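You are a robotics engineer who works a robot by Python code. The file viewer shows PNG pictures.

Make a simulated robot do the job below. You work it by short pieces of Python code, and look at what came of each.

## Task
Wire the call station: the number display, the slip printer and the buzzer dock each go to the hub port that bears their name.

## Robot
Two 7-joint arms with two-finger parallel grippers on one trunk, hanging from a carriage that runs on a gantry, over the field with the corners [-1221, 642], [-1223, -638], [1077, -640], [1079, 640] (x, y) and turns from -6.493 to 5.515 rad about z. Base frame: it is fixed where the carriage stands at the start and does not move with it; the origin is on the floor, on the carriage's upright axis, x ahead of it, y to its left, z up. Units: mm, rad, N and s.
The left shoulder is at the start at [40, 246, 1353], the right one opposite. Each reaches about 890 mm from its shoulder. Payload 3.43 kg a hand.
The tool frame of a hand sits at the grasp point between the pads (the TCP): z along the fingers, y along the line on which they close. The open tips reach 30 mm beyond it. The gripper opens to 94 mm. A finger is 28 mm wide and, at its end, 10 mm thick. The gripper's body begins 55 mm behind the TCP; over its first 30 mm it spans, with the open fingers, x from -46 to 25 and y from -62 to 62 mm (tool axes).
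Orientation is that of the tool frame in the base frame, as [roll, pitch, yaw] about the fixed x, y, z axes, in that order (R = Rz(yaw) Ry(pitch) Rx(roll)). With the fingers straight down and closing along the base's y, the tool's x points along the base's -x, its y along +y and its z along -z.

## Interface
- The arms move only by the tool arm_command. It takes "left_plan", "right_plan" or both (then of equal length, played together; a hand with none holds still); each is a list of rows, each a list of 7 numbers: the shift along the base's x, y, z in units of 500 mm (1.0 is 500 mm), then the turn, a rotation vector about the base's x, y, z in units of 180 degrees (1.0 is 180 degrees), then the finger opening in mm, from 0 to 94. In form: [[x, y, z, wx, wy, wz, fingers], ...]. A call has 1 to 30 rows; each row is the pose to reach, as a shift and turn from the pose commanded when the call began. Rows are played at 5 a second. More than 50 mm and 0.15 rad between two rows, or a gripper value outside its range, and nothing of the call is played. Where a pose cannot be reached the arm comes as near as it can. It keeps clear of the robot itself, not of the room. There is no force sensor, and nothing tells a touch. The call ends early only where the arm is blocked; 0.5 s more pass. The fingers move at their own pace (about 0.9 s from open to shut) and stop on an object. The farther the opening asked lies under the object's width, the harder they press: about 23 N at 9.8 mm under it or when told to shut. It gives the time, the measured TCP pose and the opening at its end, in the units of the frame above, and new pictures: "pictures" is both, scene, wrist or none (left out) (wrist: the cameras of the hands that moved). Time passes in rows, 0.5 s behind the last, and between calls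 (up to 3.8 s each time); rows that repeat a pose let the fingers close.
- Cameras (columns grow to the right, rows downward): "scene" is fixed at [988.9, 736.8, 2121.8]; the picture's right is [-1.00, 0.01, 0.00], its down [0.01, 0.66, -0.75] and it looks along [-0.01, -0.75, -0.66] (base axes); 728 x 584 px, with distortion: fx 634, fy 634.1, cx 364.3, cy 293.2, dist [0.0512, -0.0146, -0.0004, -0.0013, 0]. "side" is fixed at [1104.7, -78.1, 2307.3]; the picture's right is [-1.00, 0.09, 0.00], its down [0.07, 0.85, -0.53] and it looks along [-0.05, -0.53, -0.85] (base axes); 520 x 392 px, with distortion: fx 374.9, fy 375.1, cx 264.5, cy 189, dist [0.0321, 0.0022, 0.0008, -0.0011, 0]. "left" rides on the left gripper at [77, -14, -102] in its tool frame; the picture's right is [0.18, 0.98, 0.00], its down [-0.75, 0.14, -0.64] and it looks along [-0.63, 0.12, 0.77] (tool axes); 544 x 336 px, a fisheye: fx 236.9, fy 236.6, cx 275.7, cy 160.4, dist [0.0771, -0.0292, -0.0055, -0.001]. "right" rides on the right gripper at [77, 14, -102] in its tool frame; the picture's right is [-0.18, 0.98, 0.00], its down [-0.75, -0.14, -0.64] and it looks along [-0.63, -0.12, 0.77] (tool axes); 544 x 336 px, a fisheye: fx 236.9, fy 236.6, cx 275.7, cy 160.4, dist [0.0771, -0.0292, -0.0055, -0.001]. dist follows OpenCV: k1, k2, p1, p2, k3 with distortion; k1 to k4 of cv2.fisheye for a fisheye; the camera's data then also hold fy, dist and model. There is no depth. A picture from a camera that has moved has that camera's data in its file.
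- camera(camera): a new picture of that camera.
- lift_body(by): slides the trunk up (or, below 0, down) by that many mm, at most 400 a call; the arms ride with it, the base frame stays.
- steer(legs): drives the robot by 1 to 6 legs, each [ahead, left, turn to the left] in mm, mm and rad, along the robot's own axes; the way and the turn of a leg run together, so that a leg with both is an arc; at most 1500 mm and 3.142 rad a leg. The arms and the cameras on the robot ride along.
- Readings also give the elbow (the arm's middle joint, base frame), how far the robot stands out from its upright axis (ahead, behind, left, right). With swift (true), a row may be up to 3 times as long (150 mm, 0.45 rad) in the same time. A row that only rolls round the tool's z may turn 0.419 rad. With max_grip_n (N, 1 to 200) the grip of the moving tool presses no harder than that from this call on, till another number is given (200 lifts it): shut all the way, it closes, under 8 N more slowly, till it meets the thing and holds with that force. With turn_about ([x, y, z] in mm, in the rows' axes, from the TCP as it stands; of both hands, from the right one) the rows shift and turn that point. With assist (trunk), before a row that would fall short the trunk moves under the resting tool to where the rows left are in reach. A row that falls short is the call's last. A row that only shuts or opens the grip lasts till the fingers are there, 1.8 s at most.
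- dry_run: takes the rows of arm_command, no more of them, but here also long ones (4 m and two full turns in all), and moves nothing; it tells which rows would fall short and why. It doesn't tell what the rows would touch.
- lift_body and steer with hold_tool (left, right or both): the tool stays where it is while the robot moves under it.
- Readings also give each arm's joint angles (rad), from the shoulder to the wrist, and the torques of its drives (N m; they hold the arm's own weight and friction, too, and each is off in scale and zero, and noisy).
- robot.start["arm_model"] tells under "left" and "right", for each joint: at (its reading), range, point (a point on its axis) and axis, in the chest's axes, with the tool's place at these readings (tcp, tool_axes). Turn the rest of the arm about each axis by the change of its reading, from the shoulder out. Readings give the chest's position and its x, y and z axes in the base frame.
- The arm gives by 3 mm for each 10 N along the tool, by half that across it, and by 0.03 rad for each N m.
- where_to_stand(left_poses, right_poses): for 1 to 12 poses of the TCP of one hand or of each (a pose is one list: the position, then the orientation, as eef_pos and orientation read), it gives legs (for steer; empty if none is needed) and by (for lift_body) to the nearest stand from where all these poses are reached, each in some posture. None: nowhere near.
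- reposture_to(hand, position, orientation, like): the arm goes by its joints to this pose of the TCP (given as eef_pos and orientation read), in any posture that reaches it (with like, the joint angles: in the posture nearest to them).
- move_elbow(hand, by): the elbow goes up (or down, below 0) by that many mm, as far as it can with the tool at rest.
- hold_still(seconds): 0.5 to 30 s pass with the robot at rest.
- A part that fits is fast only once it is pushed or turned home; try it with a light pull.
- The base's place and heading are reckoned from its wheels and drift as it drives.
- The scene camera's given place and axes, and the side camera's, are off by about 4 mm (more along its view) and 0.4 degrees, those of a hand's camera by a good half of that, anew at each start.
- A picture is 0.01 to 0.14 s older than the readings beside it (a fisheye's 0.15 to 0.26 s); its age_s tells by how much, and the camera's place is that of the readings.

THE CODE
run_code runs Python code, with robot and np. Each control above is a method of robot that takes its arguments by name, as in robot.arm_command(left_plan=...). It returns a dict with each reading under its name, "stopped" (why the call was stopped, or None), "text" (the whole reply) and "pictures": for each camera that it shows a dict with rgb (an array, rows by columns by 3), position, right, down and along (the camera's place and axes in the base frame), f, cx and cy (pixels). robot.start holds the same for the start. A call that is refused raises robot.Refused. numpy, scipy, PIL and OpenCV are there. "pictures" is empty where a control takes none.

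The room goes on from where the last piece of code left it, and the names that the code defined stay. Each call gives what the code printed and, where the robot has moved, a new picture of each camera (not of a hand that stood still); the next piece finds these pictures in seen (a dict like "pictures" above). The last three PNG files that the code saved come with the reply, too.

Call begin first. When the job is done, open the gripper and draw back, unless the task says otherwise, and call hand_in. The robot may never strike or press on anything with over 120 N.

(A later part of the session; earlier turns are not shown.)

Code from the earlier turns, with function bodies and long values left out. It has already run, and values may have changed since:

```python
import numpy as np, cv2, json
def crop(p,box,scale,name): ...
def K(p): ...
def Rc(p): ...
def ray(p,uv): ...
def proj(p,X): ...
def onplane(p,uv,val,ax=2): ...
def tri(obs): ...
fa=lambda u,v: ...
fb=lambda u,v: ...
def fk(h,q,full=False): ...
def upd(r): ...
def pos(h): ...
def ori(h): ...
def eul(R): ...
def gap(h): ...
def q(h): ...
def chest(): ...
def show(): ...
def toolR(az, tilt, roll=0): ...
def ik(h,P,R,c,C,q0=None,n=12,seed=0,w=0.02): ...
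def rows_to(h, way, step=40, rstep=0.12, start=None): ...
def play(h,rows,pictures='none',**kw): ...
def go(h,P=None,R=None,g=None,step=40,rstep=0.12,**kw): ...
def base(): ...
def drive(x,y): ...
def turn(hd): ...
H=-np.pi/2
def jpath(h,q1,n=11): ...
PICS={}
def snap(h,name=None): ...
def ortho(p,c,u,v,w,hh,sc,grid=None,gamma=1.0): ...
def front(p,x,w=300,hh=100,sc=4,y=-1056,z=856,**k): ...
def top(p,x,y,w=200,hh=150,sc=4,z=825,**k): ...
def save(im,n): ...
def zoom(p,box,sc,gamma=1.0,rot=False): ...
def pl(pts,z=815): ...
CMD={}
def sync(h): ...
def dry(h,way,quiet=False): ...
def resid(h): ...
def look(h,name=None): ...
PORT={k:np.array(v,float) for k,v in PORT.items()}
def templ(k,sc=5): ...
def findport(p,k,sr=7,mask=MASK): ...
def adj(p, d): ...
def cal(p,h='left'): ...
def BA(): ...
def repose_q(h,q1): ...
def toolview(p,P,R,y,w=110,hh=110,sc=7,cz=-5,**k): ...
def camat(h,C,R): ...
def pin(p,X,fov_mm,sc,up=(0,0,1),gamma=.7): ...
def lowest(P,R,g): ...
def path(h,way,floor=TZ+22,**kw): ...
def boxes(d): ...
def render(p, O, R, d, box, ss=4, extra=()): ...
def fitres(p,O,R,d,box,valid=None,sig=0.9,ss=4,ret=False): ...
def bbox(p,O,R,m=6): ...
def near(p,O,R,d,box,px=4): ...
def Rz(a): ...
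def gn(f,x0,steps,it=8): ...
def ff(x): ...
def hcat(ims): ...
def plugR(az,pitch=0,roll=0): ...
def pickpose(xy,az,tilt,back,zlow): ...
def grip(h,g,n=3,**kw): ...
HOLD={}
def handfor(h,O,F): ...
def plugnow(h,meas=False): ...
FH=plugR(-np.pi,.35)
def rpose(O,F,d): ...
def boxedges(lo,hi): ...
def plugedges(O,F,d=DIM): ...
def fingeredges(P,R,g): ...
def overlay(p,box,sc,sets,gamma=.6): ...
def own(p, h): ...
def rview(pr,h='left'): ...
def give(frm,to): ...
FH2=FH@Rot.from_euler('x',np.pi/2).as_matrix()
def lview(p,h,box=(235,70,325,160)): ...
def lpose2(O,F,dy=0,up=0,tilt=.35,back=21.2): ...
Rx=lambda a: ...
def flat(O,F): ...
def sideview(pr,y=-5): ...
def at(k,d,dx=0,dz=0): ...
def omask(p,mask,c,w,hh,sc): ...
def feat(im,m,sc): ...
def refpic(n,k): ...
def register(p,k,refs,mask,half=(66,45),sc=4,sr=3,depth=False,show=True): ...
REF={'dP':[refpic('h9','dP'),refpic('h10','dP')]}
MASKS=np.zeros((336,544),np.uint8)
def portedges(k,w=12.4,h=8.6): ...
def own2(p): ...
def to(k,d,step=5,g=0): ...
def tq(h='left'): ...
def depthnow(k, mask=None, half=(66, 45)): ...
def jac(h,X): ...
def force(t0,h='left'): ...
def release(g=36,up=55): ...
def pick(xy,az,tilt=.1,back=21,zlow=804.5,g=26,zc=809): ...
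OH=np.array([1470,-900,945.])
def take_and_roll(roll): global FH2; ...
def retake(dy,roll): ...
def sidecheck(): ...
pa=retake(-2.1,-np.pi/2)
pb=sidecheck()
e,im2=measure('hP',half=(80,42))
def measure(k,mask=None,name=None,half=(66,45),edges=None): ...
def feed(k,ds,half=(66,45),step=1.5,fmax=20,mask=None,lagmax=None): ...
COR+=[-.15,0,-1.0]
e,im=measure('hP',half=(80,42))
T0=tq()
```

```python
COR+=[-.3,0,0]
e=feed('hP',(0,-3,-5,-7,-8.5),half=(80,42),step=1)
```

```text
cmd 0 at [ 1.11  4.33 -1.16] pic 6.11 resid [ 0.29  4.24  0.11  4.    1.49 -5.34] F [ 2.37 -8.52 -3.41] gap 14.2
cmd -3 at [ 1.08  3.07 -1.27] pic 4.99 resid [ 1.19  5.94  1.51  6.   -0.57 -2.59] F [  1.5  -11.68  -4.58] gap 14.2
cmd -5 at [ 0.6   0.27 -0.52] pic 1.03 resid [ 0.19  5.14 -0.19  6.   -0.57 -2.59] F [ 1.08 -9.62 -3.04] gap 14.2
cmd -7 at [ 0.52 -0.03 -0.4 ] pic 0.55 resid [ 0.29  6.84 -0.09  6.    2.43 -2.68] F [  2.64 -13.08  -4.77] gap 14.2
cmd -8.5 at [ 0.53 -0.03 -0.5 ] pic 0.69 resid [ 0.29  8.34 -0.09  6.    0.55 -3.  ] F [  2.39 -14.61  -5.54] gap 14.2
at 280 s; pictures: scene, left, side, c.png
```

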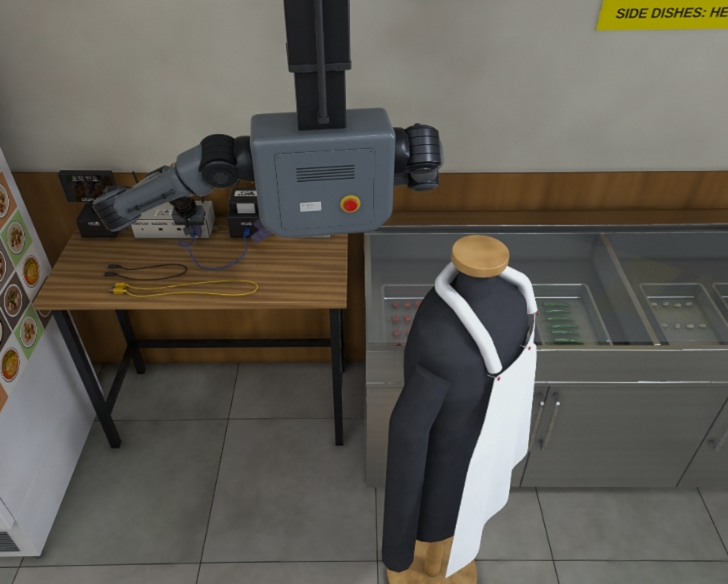

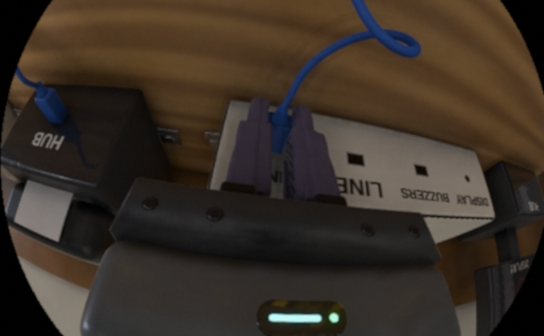

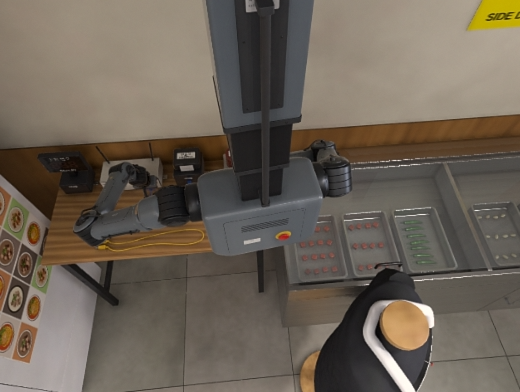

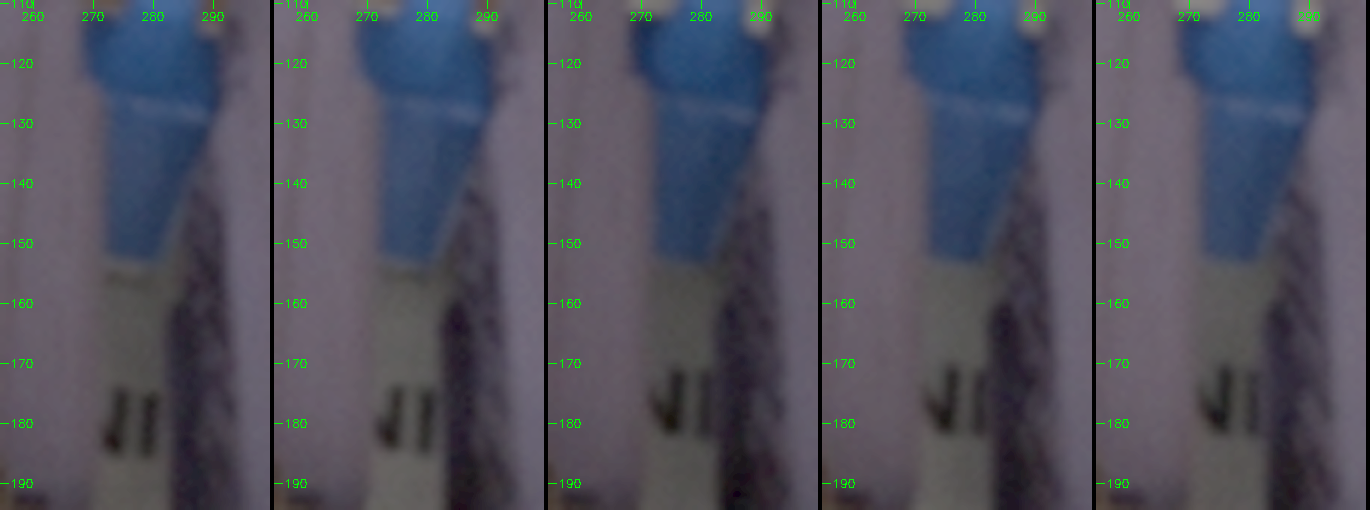

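```python
e=feed('hP',(3,-4,-1),half=(80,42))
assert abs(e[1])<1
release();pd=look('left','d2')
path('left',[((1700,-930,930),toolR(H,.2),70),((1790,-880,865),toolR(-1.2,.1),70)]);look('left','k1')
path('left',[((1785,-880,865),toolR(0,.1),70)]);look('left','k2');show()
save(zoom(pd,(205,50,345,160),7,.5),'b.png')
save(hcat([top(cal(PICS[n]),1795,-880,70,80,10,z=807,grid=5,gamma=.5) for n in('k1','k2')]),'a.png')
```

```text
cmd 3 at [ 0.53 -0.04 -0.57] pic 0.82 resid [ 0.19 -2.96 -0.39 -4.    0.56 -0.  ] F [0.14 4.93 3.47] gap 14.2
cmd -4 at [ 0.47  0.07 -0.38] pic 0.63 resid [ 0.19  3.94 -0.19  6.    1.5  -0.34] F [ 0.71 -5.74 -1.14] gap 14.2
cmd -1 at [ 0.53 -0.06 -0.54] pic 0.74 resid [ 0.19  0.94 -0.19  0.    0.56 -1.  ] F [-0.16 -0.69  0.18] gap 14.2
left [1787.  -880.4  864.7] [-3.14  0.1   3.14] gap 70.1 q [ 0.04  1.29 -0.35  1.21 -1.15 -0.24  2.67] elb [1647.2, -637.4, 1234.7]
right [1289.6 -899.7  963.7] [3.14 0.9  3.14] gap 59.9 q [ 0.85  0.3  -1.59  1.93 -0.47 -0.55  1.04] elb [790.8, -957.9, 1122.5]
base [1072.0, -632.2, -1.449] chest [1073.1, -634.7, 1341.3] out [379.0, 94.0, 726.0, 373.0] t 294.0
at 294 s; pictures: scene, left, side, c.png, b.png, a.png
```

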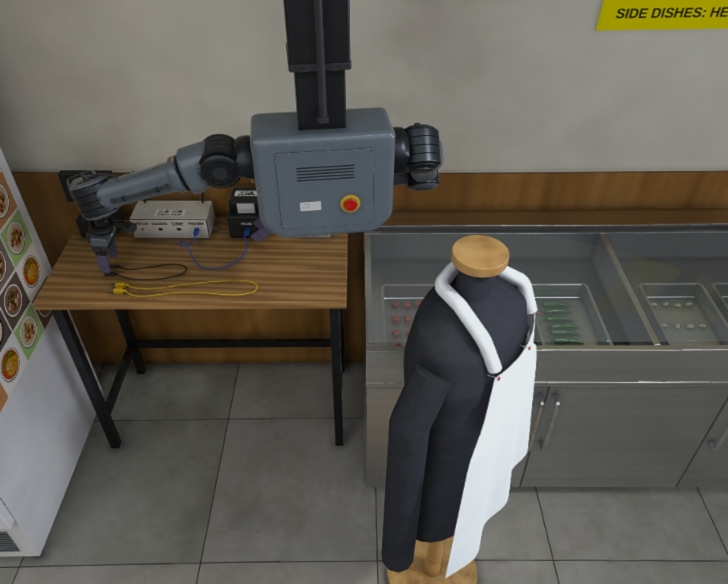

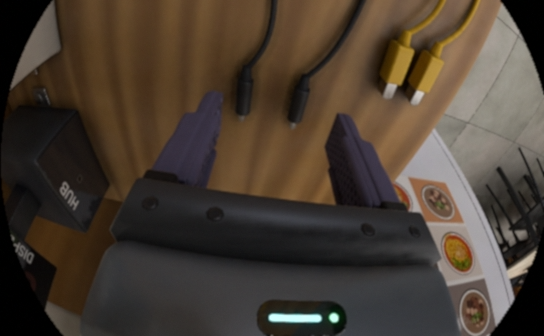

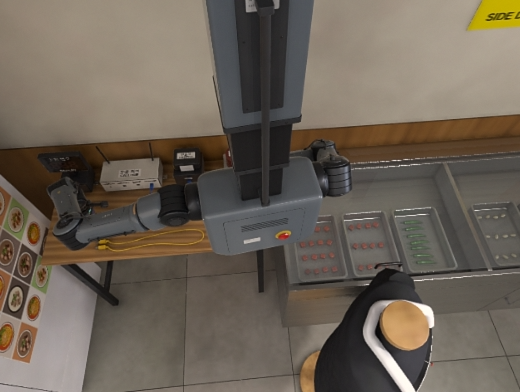

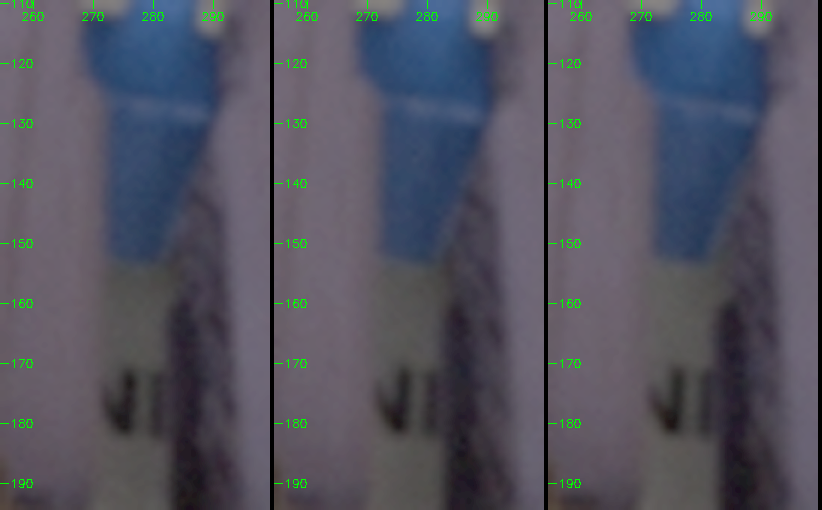

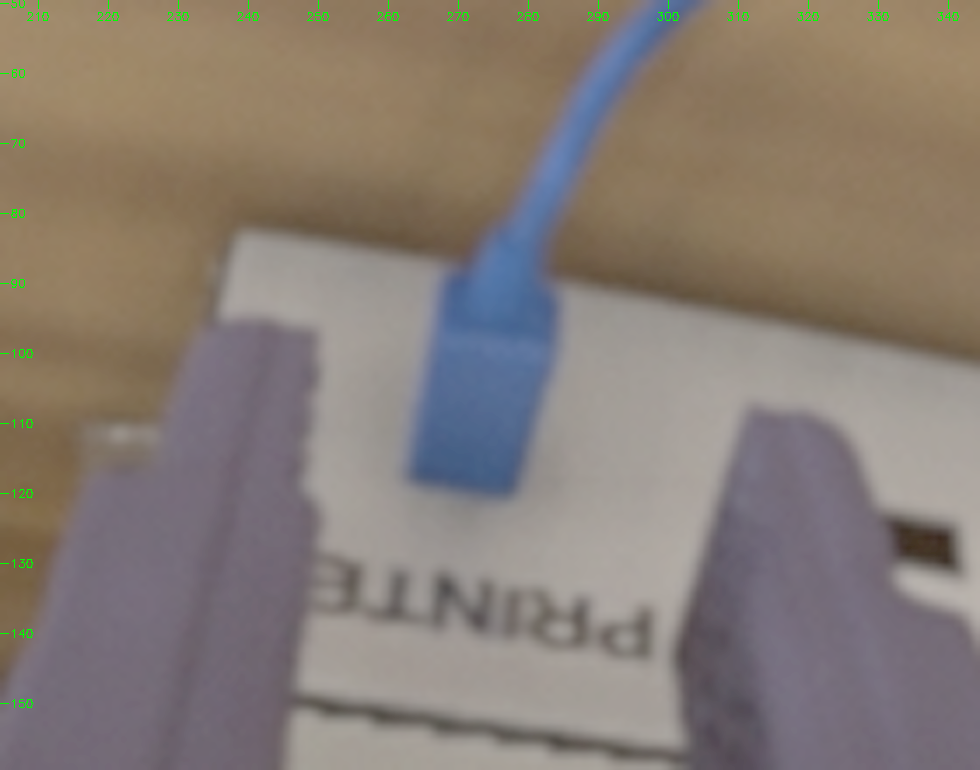

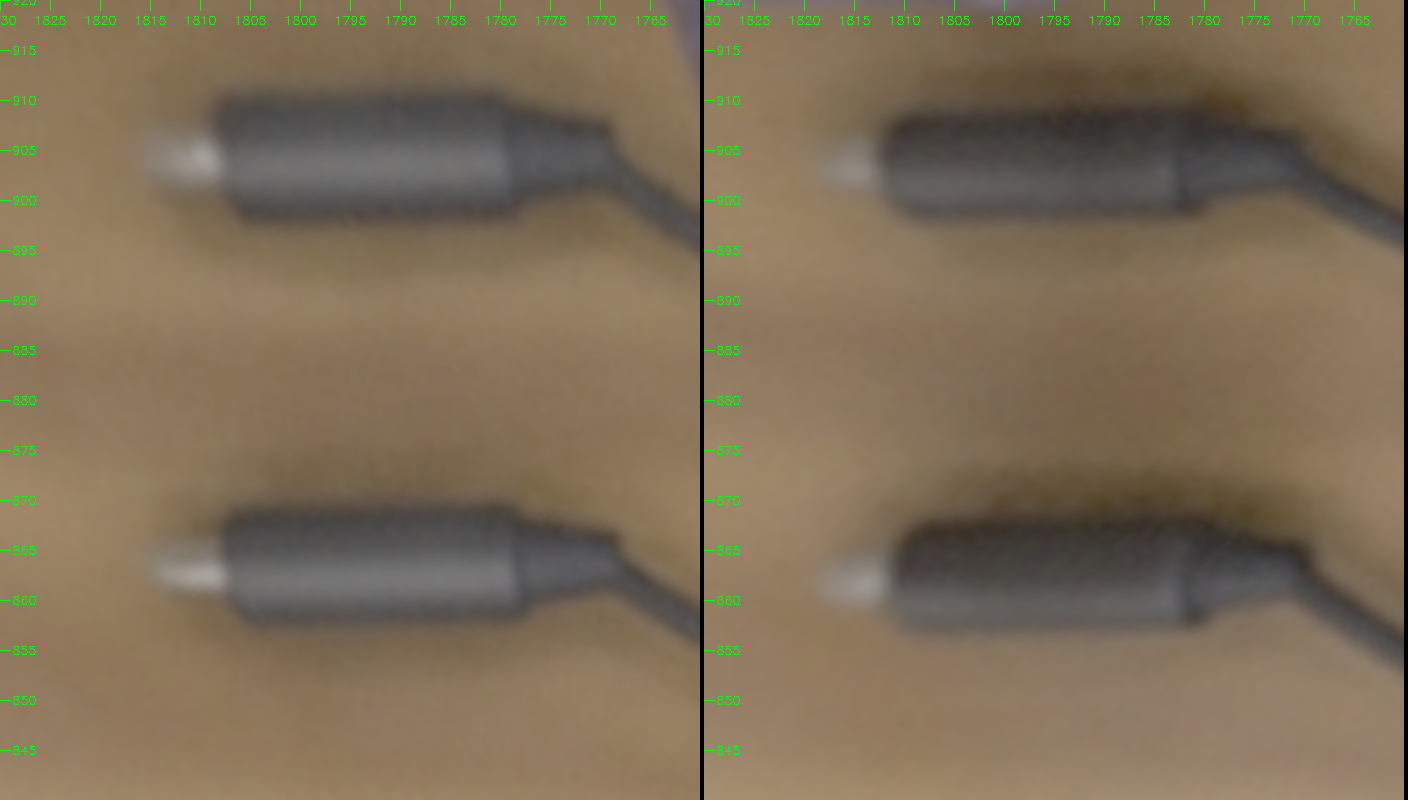

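```python
pa=pick((1808.3,-903.5),.025,tilt=.15,back=18,zlow=803,g=24,zc=807)
def cyl(O,F,segs=((-28,0,5.15),(0,6.5,2.7))):
    a=np.linspace(0,2*np.pi,13);E=[]
    for x0,x1,r_ in segs:
        for x in(x0,x1):
            P=O+np.c_[0*a+x,r_*np.cos(a),r_*np.sin(a)]@F.T;E+=list(zip(P[:-1],P[1:]))
        for sg in(1,-1):E.append((O+F@[x0,sg*r_,0],O+F@[x1,sg*r_,0]))
    E.append((O+F@[6.5,0,0],O+F@[9,0,0]));return E
grip('left',0);print(gap('left'));pb=look('left')
save(hcat([overlay(own2(pa),(245,85,315,175),8,[(cyl(*plugnow('left',1)),(255,255,0))],.5),zoom(pa,(245,85,315,175),8,.5),zoom(pb,(245,85,315,175),8,.5)]),'a.png')
```

```text
[-0.34  0.56  0.34  0.4   0.01  0.65]
10.5
at 299 s; pictures: scene, left, side, a.png
```

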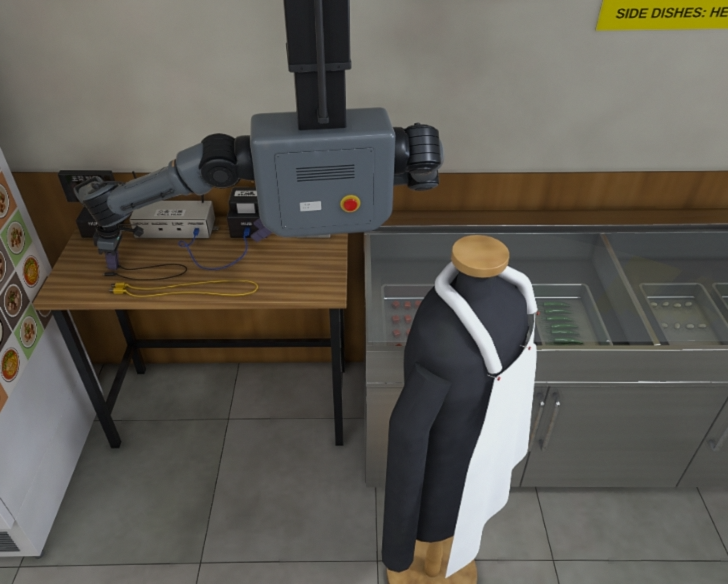

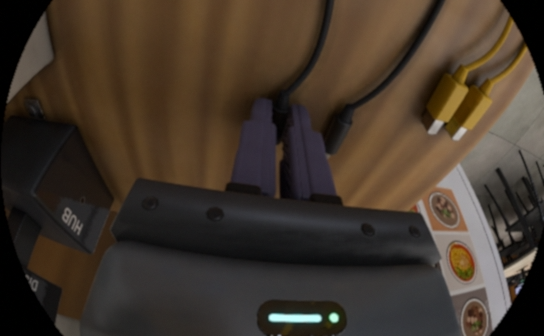

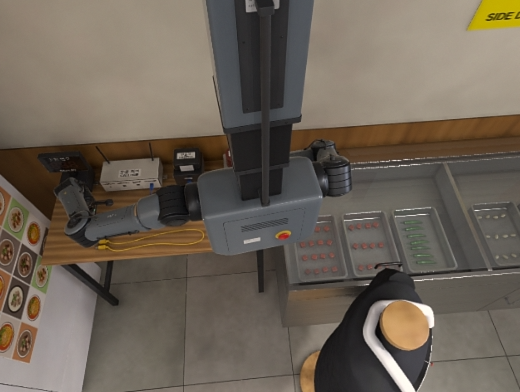

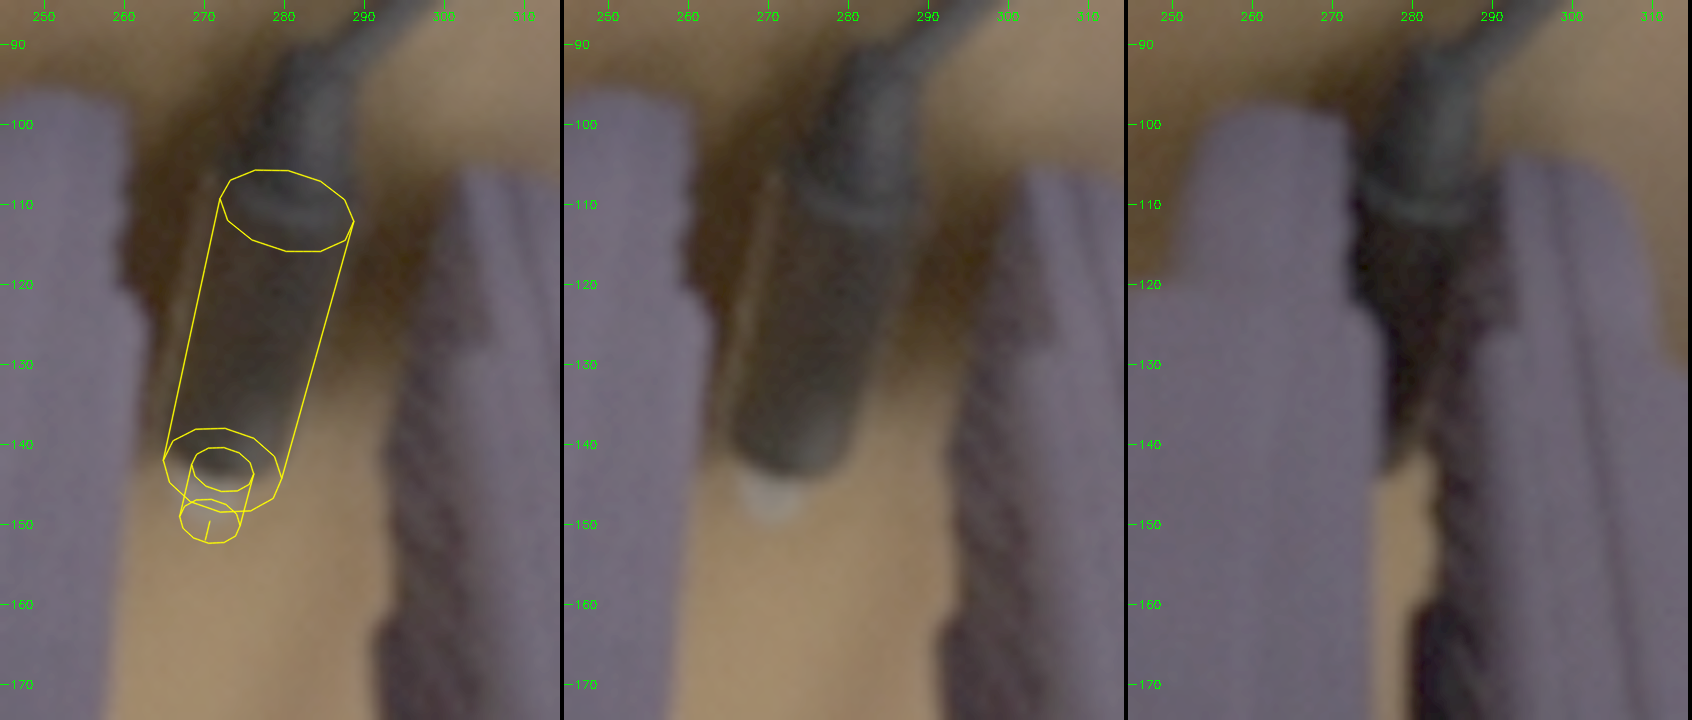

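```python
P,R=CMD['left'];path('left',[(P+[0,0,50],R,0)],step=15,floor=802);pb=look('left');print(gap('left'))
def sidecheck2(x=1570,y=-915,z=945):
    path('left',[(*handfor('left',(1720,-910,900),plugR(-.8)),0),(*handfor('left',(x,y,z),plugR(H,0)),0)],step=25,rstep=.1)
    path('right',[((x-150,y+3,z+15),toolR(0,.88),94),((x-72,y+3,z+2),toolR(0,.88),94)],step=20)
    pr=look('right');save(sideview(pr,-2),'b.png');print(HOLD['left'][0],gap('left'));return pr
pr=sidecheck2();pc=look('left');show()
save(hcat([zoom(pb,(245,85,315,175),8,.5),zoom(pc,(245,85,315,175),8,.5)]),'a.png')
```

```text
10.5
[-18.08   0.    30.8 ] 10.5
left [1571.2 -890.7  971.8] [-3.14  0.15  1.57] gap 10.5 q [-0.18  1.85 -0.45  2.16 -0.75 -0.15  1.96] elb [1655.2, -648.1, 1414.7]
right [1496.7 -912.8  947.9] [3.14 0.89 3.14] gap 94.1 q [ 0.88 -0.34 -1.59  1.11 -0.47 -0.38  1.  ] elb [1001.6, -921.6, 1144.6]
base [1072.0, -632.2, -1.449] chest [1073.6, -633.9, 1341.5] out [389.0, 94.0, 652.0, 319.0] t 307.8
at 308 s; pictures: scene, right, left, side, b.png, a.png
```

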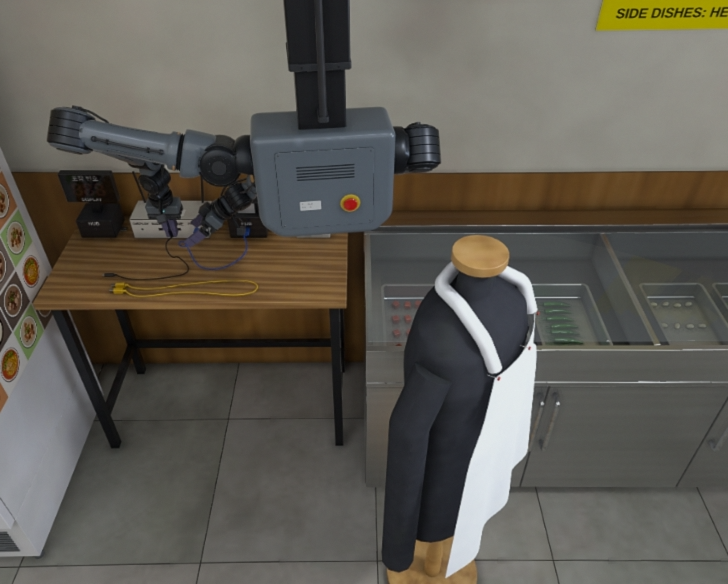

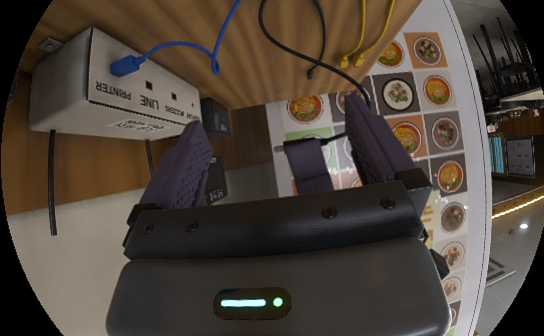

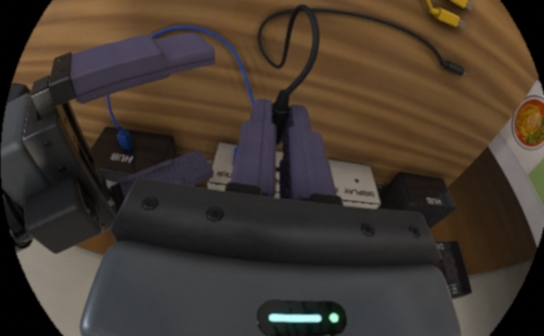

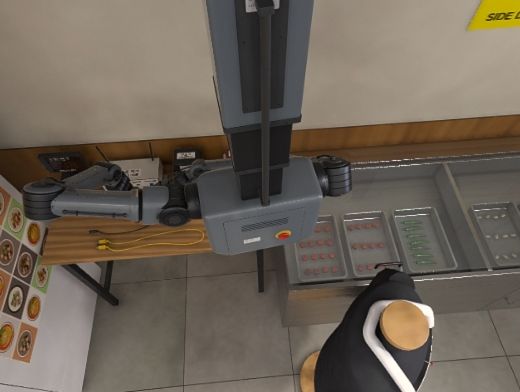

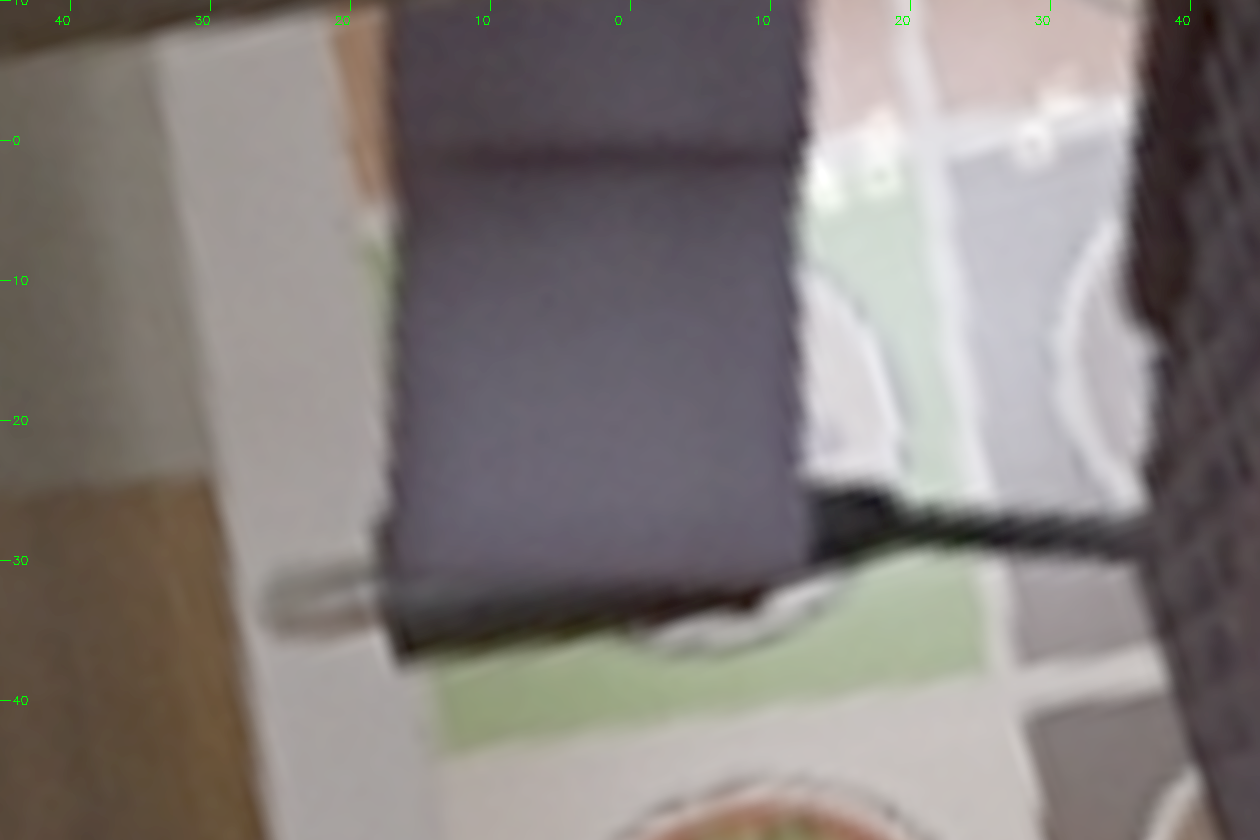

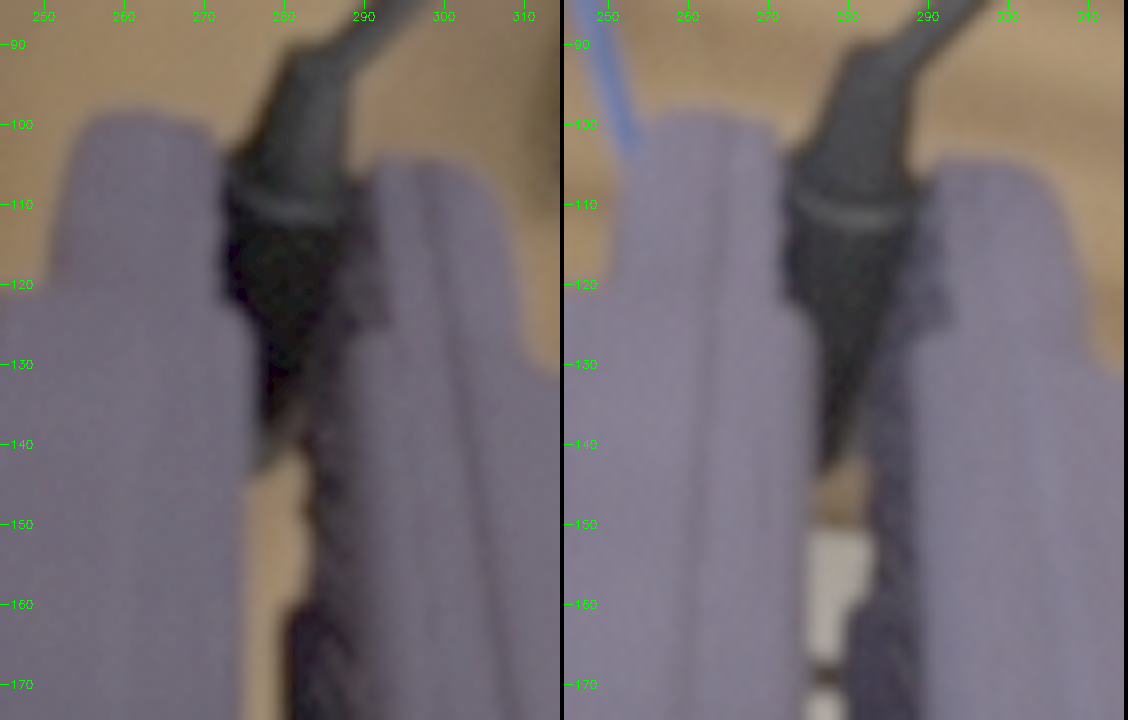

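```python
def sethold(x,z,pitch): HOLD['left']=(np.array([x,0,z]),toolR(0,pitch).T)
print(HOLD['left'][1]);sethold(-15.3,31.1,.155);print(HOLD['left'][1])
path('right',[((1420,-912,965),toolR(0,.88),94),((1300,-900,975),toolR(0,.9),60)],step=30)
REF['hD']=[refpic(n,'hD') for n in('h2','c9')]
COR=np.array([-.6,0,-1.])
path('left',[(*at('hD',110,-30,60),0),(*at('hD',50,0,10),0),(*at('hD',26,COR[0],COR[2]),0)],step=20,floor=815)
e,im=measure('hD',half=(80,42),edges=cyl);COR-=(e-[.4,0,-.5])*[1,0,1]
to('hD',12.5);e,im2=measure('hD',half=(80,42),edges=cyl);T0=tq();print(COR,T0)
save(hcat([im[:,:560],im2]),'a.png')
```

```text
[[-0.99  0.   -0.15]
 [-0.    1.    0.  ]
 [ 0.15  0.   -0.99]]
[[-0.99  0.   -0.15]
 [ 0.    1.    0.  ]
 [ 0.15  0.   -0.99]]
register hD [-1.09  0.    0.81] ncc 0.88
nose error [ 0.71 17.03 -0.63] resid [ 2.28 -0.63 -0.41  1.   -2.56  1.6 ]
register hD [0.33 0.   2.  ] ncc 0.92
nose error [ 0.53  3.53 -1.14] resid [ 0.99  0.57 -2.24  1.   -2.56  1.6 ]
[-0.91  0.   -0.87] [13.61 15.41  7.47  3.87  0.29  0.07  0.02]
at 315 s; pictures: scene, right, left, side, a.png
```

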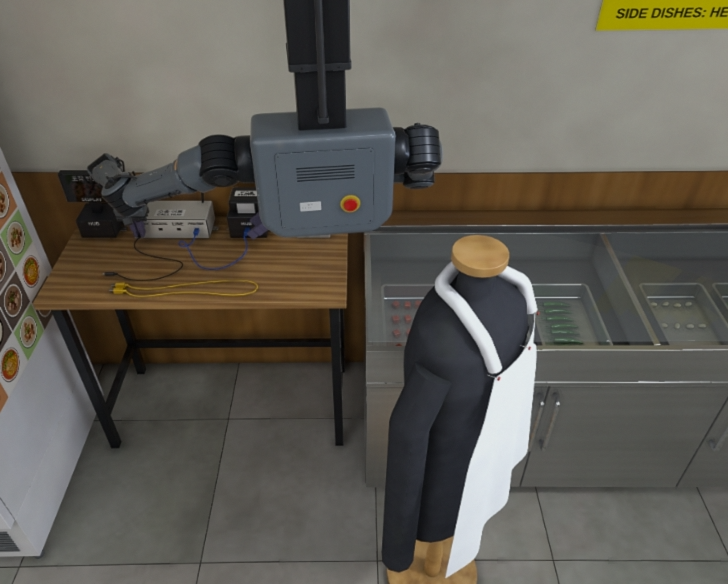

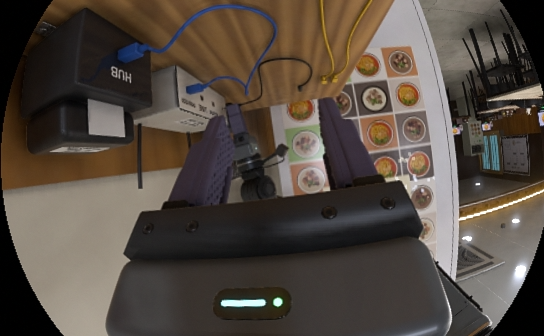

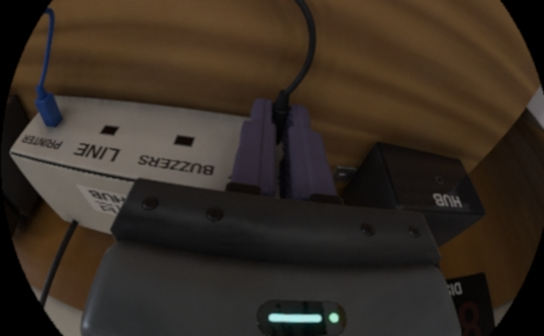

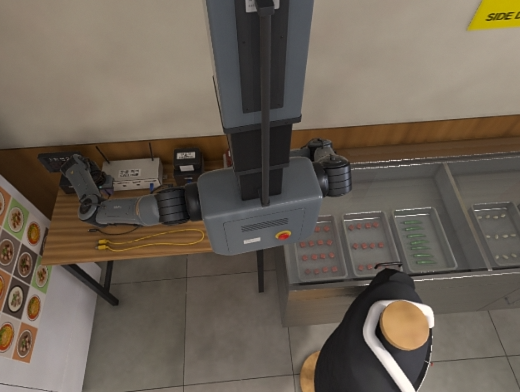

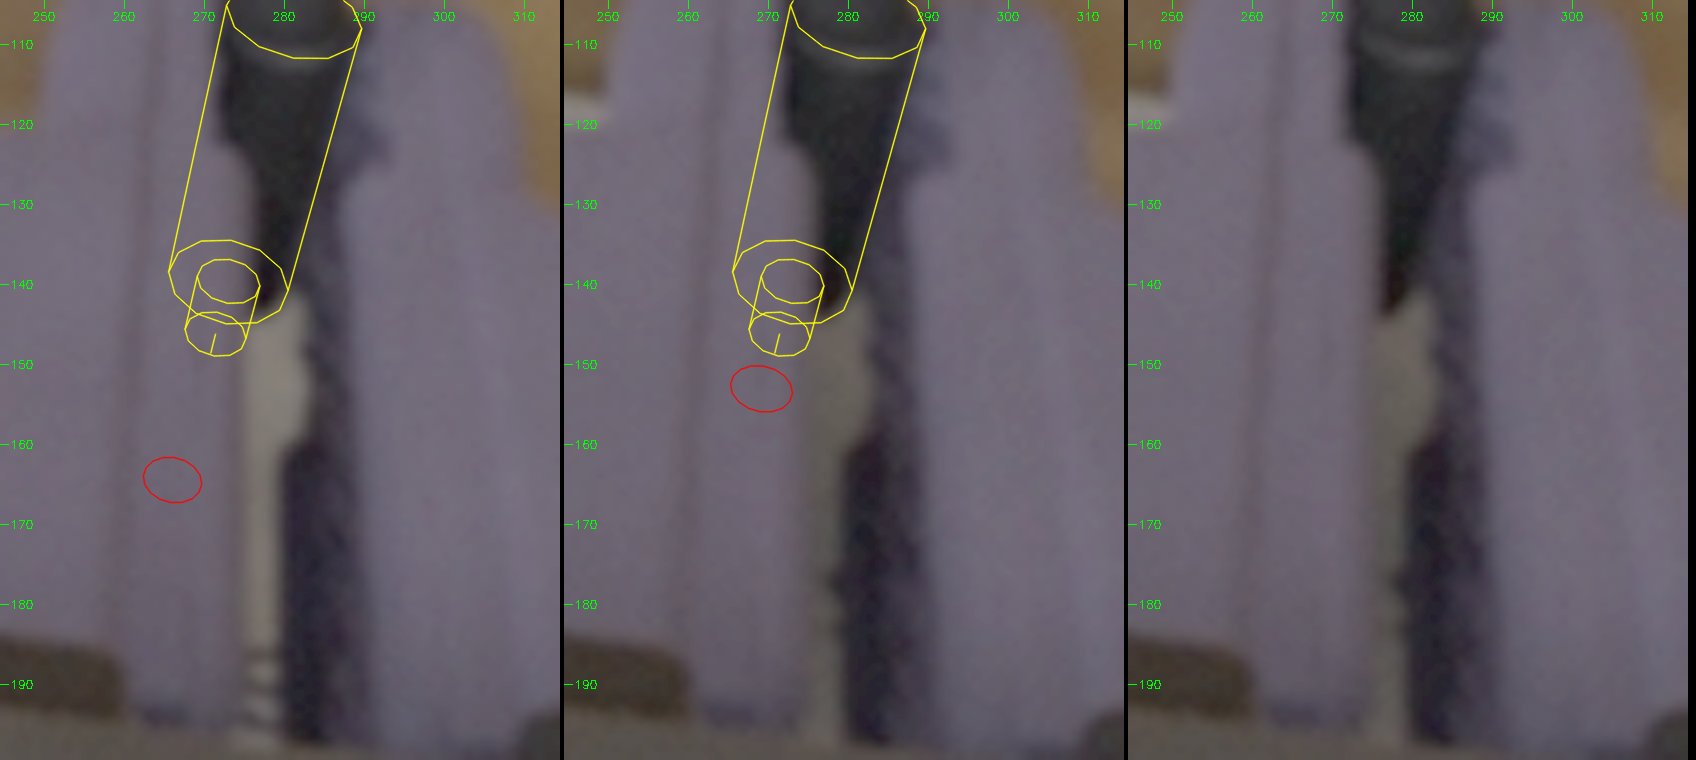

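```python
COR+=[-.1,0,.3]
e=feed('hD',(7,4,2.1),half=(80,42),lagmax=4,step=1)
```

```text
cmd 7 at [ 0.14  7.35 -0.69] pic 8.05 resid [ 1.29  0.27  0.26  3.   -2.56  1.6 ] F [-0.72 -1.29 -0.45] gap 10.4
cmd 4 at [ 0.4   6.74 -0.07] pic 6.8 resid [ 0.29  2.57 -0.54  6.   -1.57  1.44] F [-0.96 -3.28  1.55] gap 10.4
cmd 2.1 at [0.59 5.52 0.33] pic 5.21 resid [ 0.89  3.17 -0.64  9.   -0.59 -0.71] F [ 0.34 -6.55 -1.81] gap 10.4
at 320 s; pictures: scene, left, side, c.png
```

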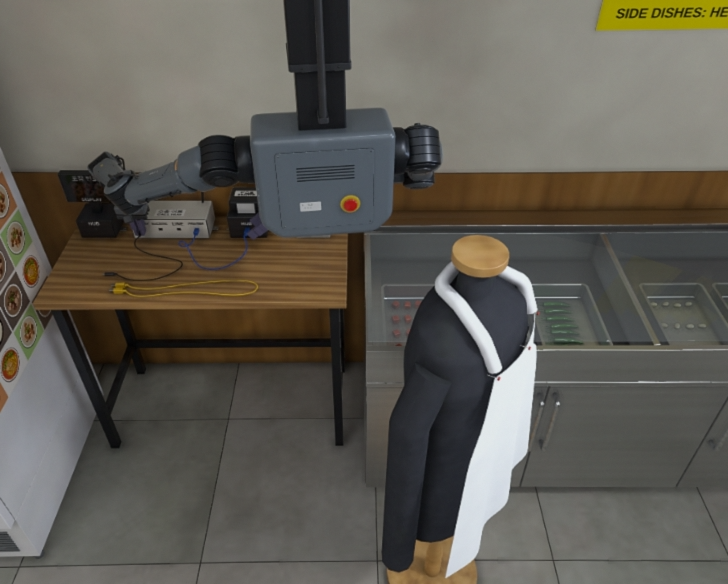

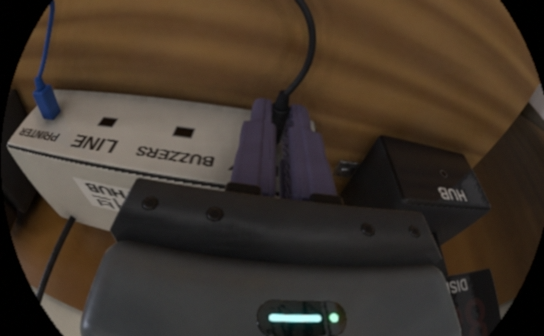

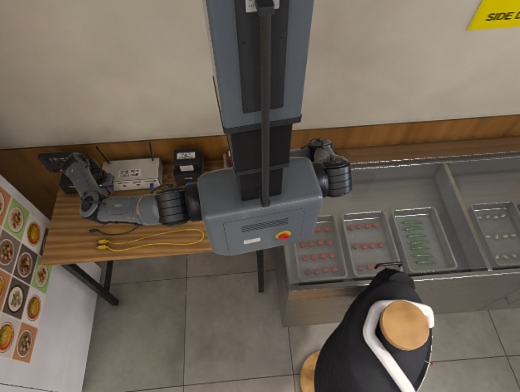

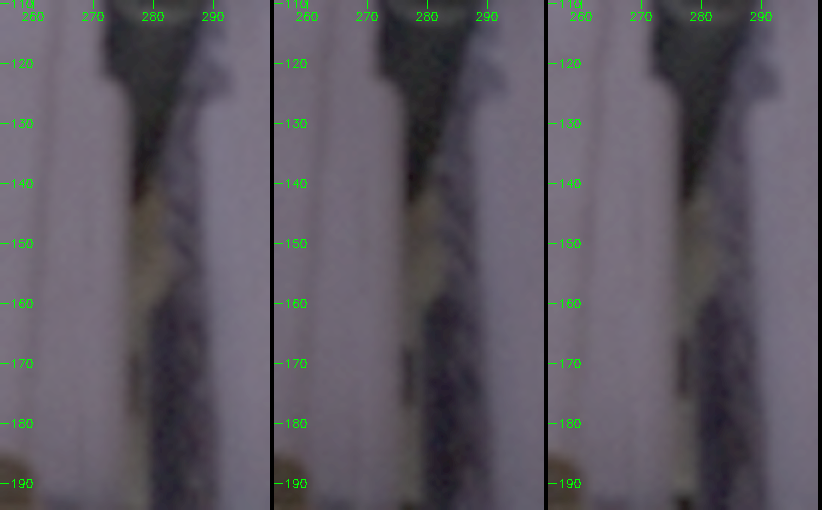

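```python
e=feed('hD',(0,-2,-4,-6),half=(80,42),step=1,fmax=16)
```

```text
cmd 0 at [ 0.44  4.55 -0.07] pic 4.62 resid [ 1.49  4.27 -0.14 10.   -0.59 -0.71] F [ 0.58 -8.51 -2.42] gap 10.4
cmd -2 at [ 0.4   4.11 -0.03] pic 4.14 resid [ 1.39  5.77 -0.14 12.   -3.55  1.74] F [-0.76 -9.59 -2.71] gap 10.4
cmd -4 at [0.48 3.54 0.05] pic 3.49 resid [ 0.69  7.17  1.06 13.   -2.56  1.59] F [ -0.22 -12.    -4.45] gap 10.4
cmd -6 at [ 0.34 -0.58 -0.57] pic -0.04 resid [ 1.29  5.17  0.46  9.   -1.57  0.44] F [ 0.57 -9.91 -3.61] gap 10.4
at 325 s; pictures: scene, left, side, c.png
```

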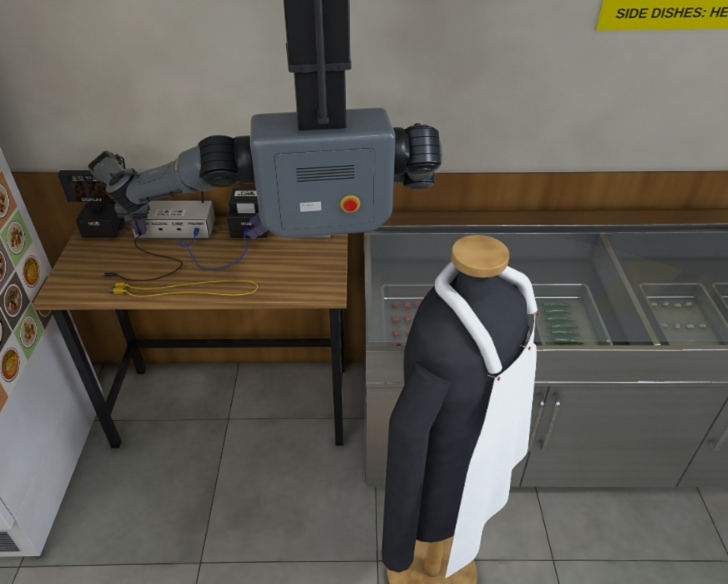

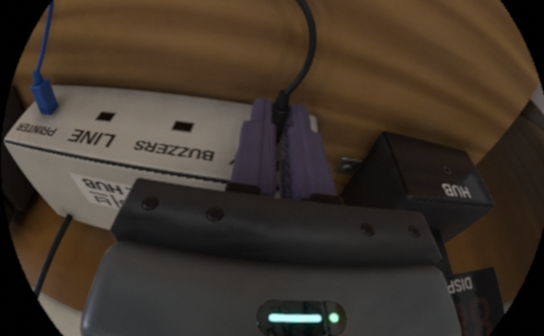

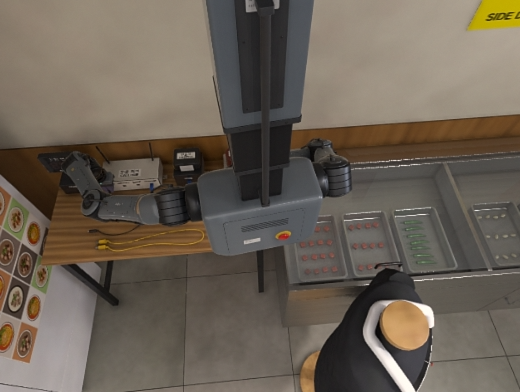

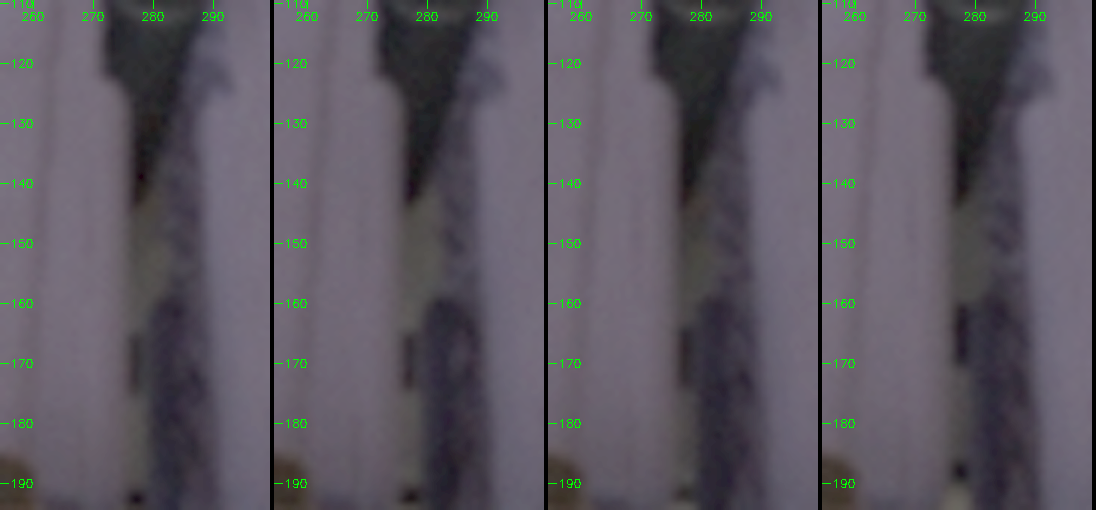

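```python
e=feed('hD',(-8,2,-5,-1.5),half=(80,42))
assert abs(e[1])<1.3
release(g=34);pd=look('left','d3')
path('left',[((1790,-990,900),toolR(H,.35),94)]);look('left','e1')
path('left',[((1862,-1000,880),toolR(H,.25),94)]);look('left','e2')
path('left',[((1905,-1000,880),toolR(H,.25),94)]);look('left','e3');show()
path('left',[((1885,-975,935),toolR(H,.75),94)]);look('left','e4')
save(zoom(pd,(205,50,345,160),7,.5),'b.png')
save(np.vstack([hcat([PICS[n]['rgb'] for n in nn]) for nn in(('e1','e2'),('e3','e4'))]),'a.png')
for n in('e2','e3','e4','h4'):print(findport(cal(PICS[n]),'dD'))
```

```text
cmd -8 at [ 0.35 -1.16 -0.61] pic -0.6 resid [ 1.09  6.47  0.16 13.   -1.57  1.44] F [  0.01 -12.2   -3.74] gap 10.4
cmd 2 at [ 0.31 -1.16 -0.38] pic -0.79 resid [ 0.89 -2.93 -0.14 -7.99 -6.52  4.25] F [-3.84  4.1   2.65] gap 10.4
cmd -5 at [ 0.29 -1.11 -0.41] pic -0.73 resid [ 0.99  3.67  0.36  8.   -1.57  2.44] F [-0.45 -7.02 -0.25] gap 10.4
cmd -1.5 at [ 0.33 -1.08 -0.3 ] pic -0.79 resid [ 0.99  0.37  0.16  2.01 -4.54  3.91] F [-2.57 -2.95 -0.47] gap 10.4
left hand would fall short: row 1 (row 1: the arm is stretched; short by 15.0 mm and 0.0 rad; the last pose is in reach with the trunk moved by -50.0 mm; with assist the robot looks for a place from which the rows are in reach)
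Traceback (most recent call last):
  File "code68", line 7, in <module>
    path('left',[((1905,-1000,880),toolR(H,.25),94)]);look('left','e3');show()
    ~~~~^^^^^^^^^^^^^^^^^^^^^^^^^^^^^^^^^^^^^^^^^^^^^
  File "code29", line 14, in path
    return _path(h,way,**kw)
  File "code18", line 14, in path
    if check and not dry(h,way,True): raise RuntimeError('dry run failed')
                                      ^^^^^^^^^^^^^^^^^^^^^^^^^^^^^^^^^^^^
RuntimeError: dry run failed
at 338 s; pictures: scene, left, side, c.png
```

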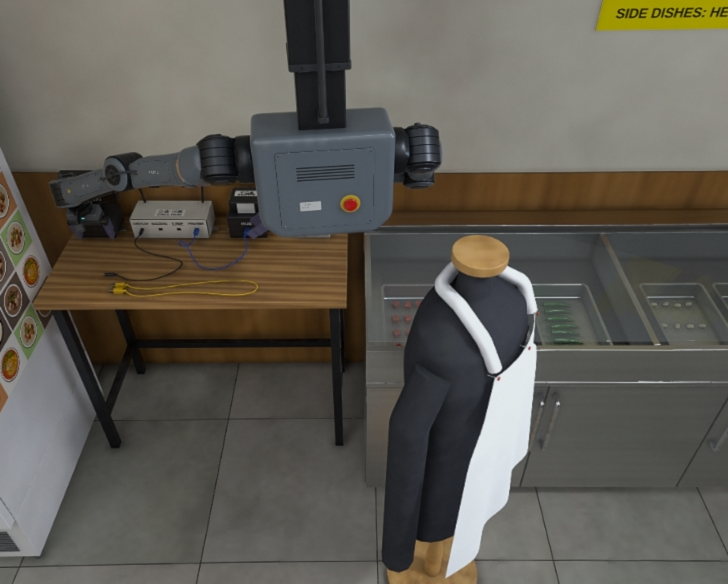

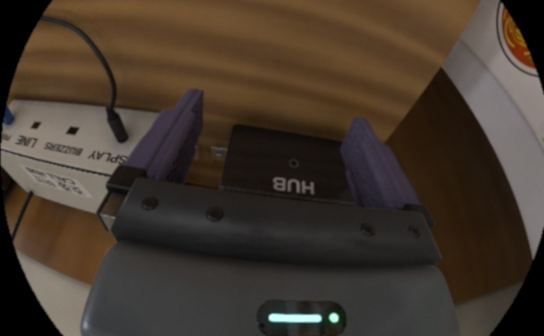

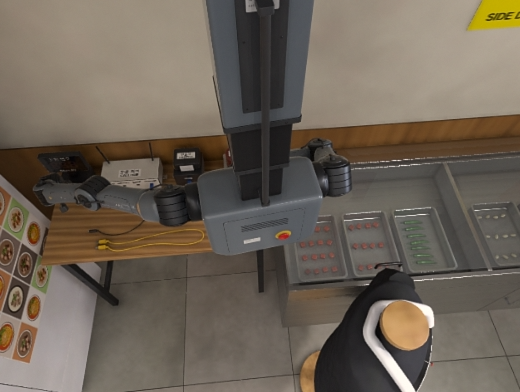

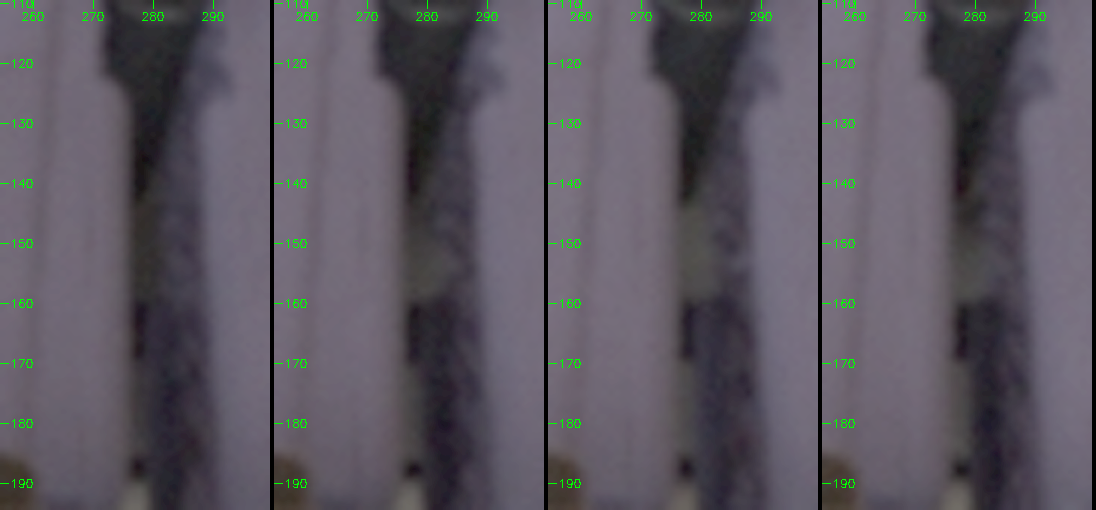

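```python
c,C=chest()
for z in(1342,1270,1220,1170):
    for tl in(.15,.25):
        R=toolR(H,tl);P=PORT['dD']-R@np.array([-17,0,30.])+[0,-8,0]
        o=ik('left',P,R,np.r_[c[:2],z],C,q0=q('left'),n=1);print(z,tl,[(round(a,2),b,e_.round()) for a,b,e_ in o[:1]])
ims=[]
for y in(-1100,-1115,-1130):
    ims.append(hcat([front(cal(PICS[n]),1886,200,110,2,y=y,z=935,grid=20,gamma=.5) for n in('c0','c4','c6','h0')]))
save(np.vstack(ims),'a.png');save(zoom(pd,(205,50,345,160),7,.5),'b.png')
```

```text
1342 0.15 []
1342 0.25 []
1270 0.15 []
1270 0.25 [(np.float64(0.26), array([ 0.92,  0.74,  0.72,  0.29, -0.  , -1.27, -1.09]), array([1587., -818., 1145.]))]
1220 0.15 [(np.float64(0.39), array([ 0.94,  0.73,  0.59,  0.42, -0.01, -1.46, -1.01]), array([1584., -826., 1100.]))]
1220 0.25 [(np.float64(0.51), array([ 0.84,  0.72,  0.75,  0.54, -0.32, -1.45, -0.78]), array([1582., -810., 1075.]))]
1170 0.15 [(np.float64(0.43), array([ 0.95,  0.77,  0.6 ,  0.51, -0.41, -1.57, -0.65]), array([1592., -818., 1056.]))]
1170 0.25 [(np.float64(0.48), array([ 0.9 ,  0.78,  0.73,  0.54, -0.66, -1.52, -0.47]), array([1596., -806., 1047.]))]
at 338 s; pictures: a.png, b.png
```

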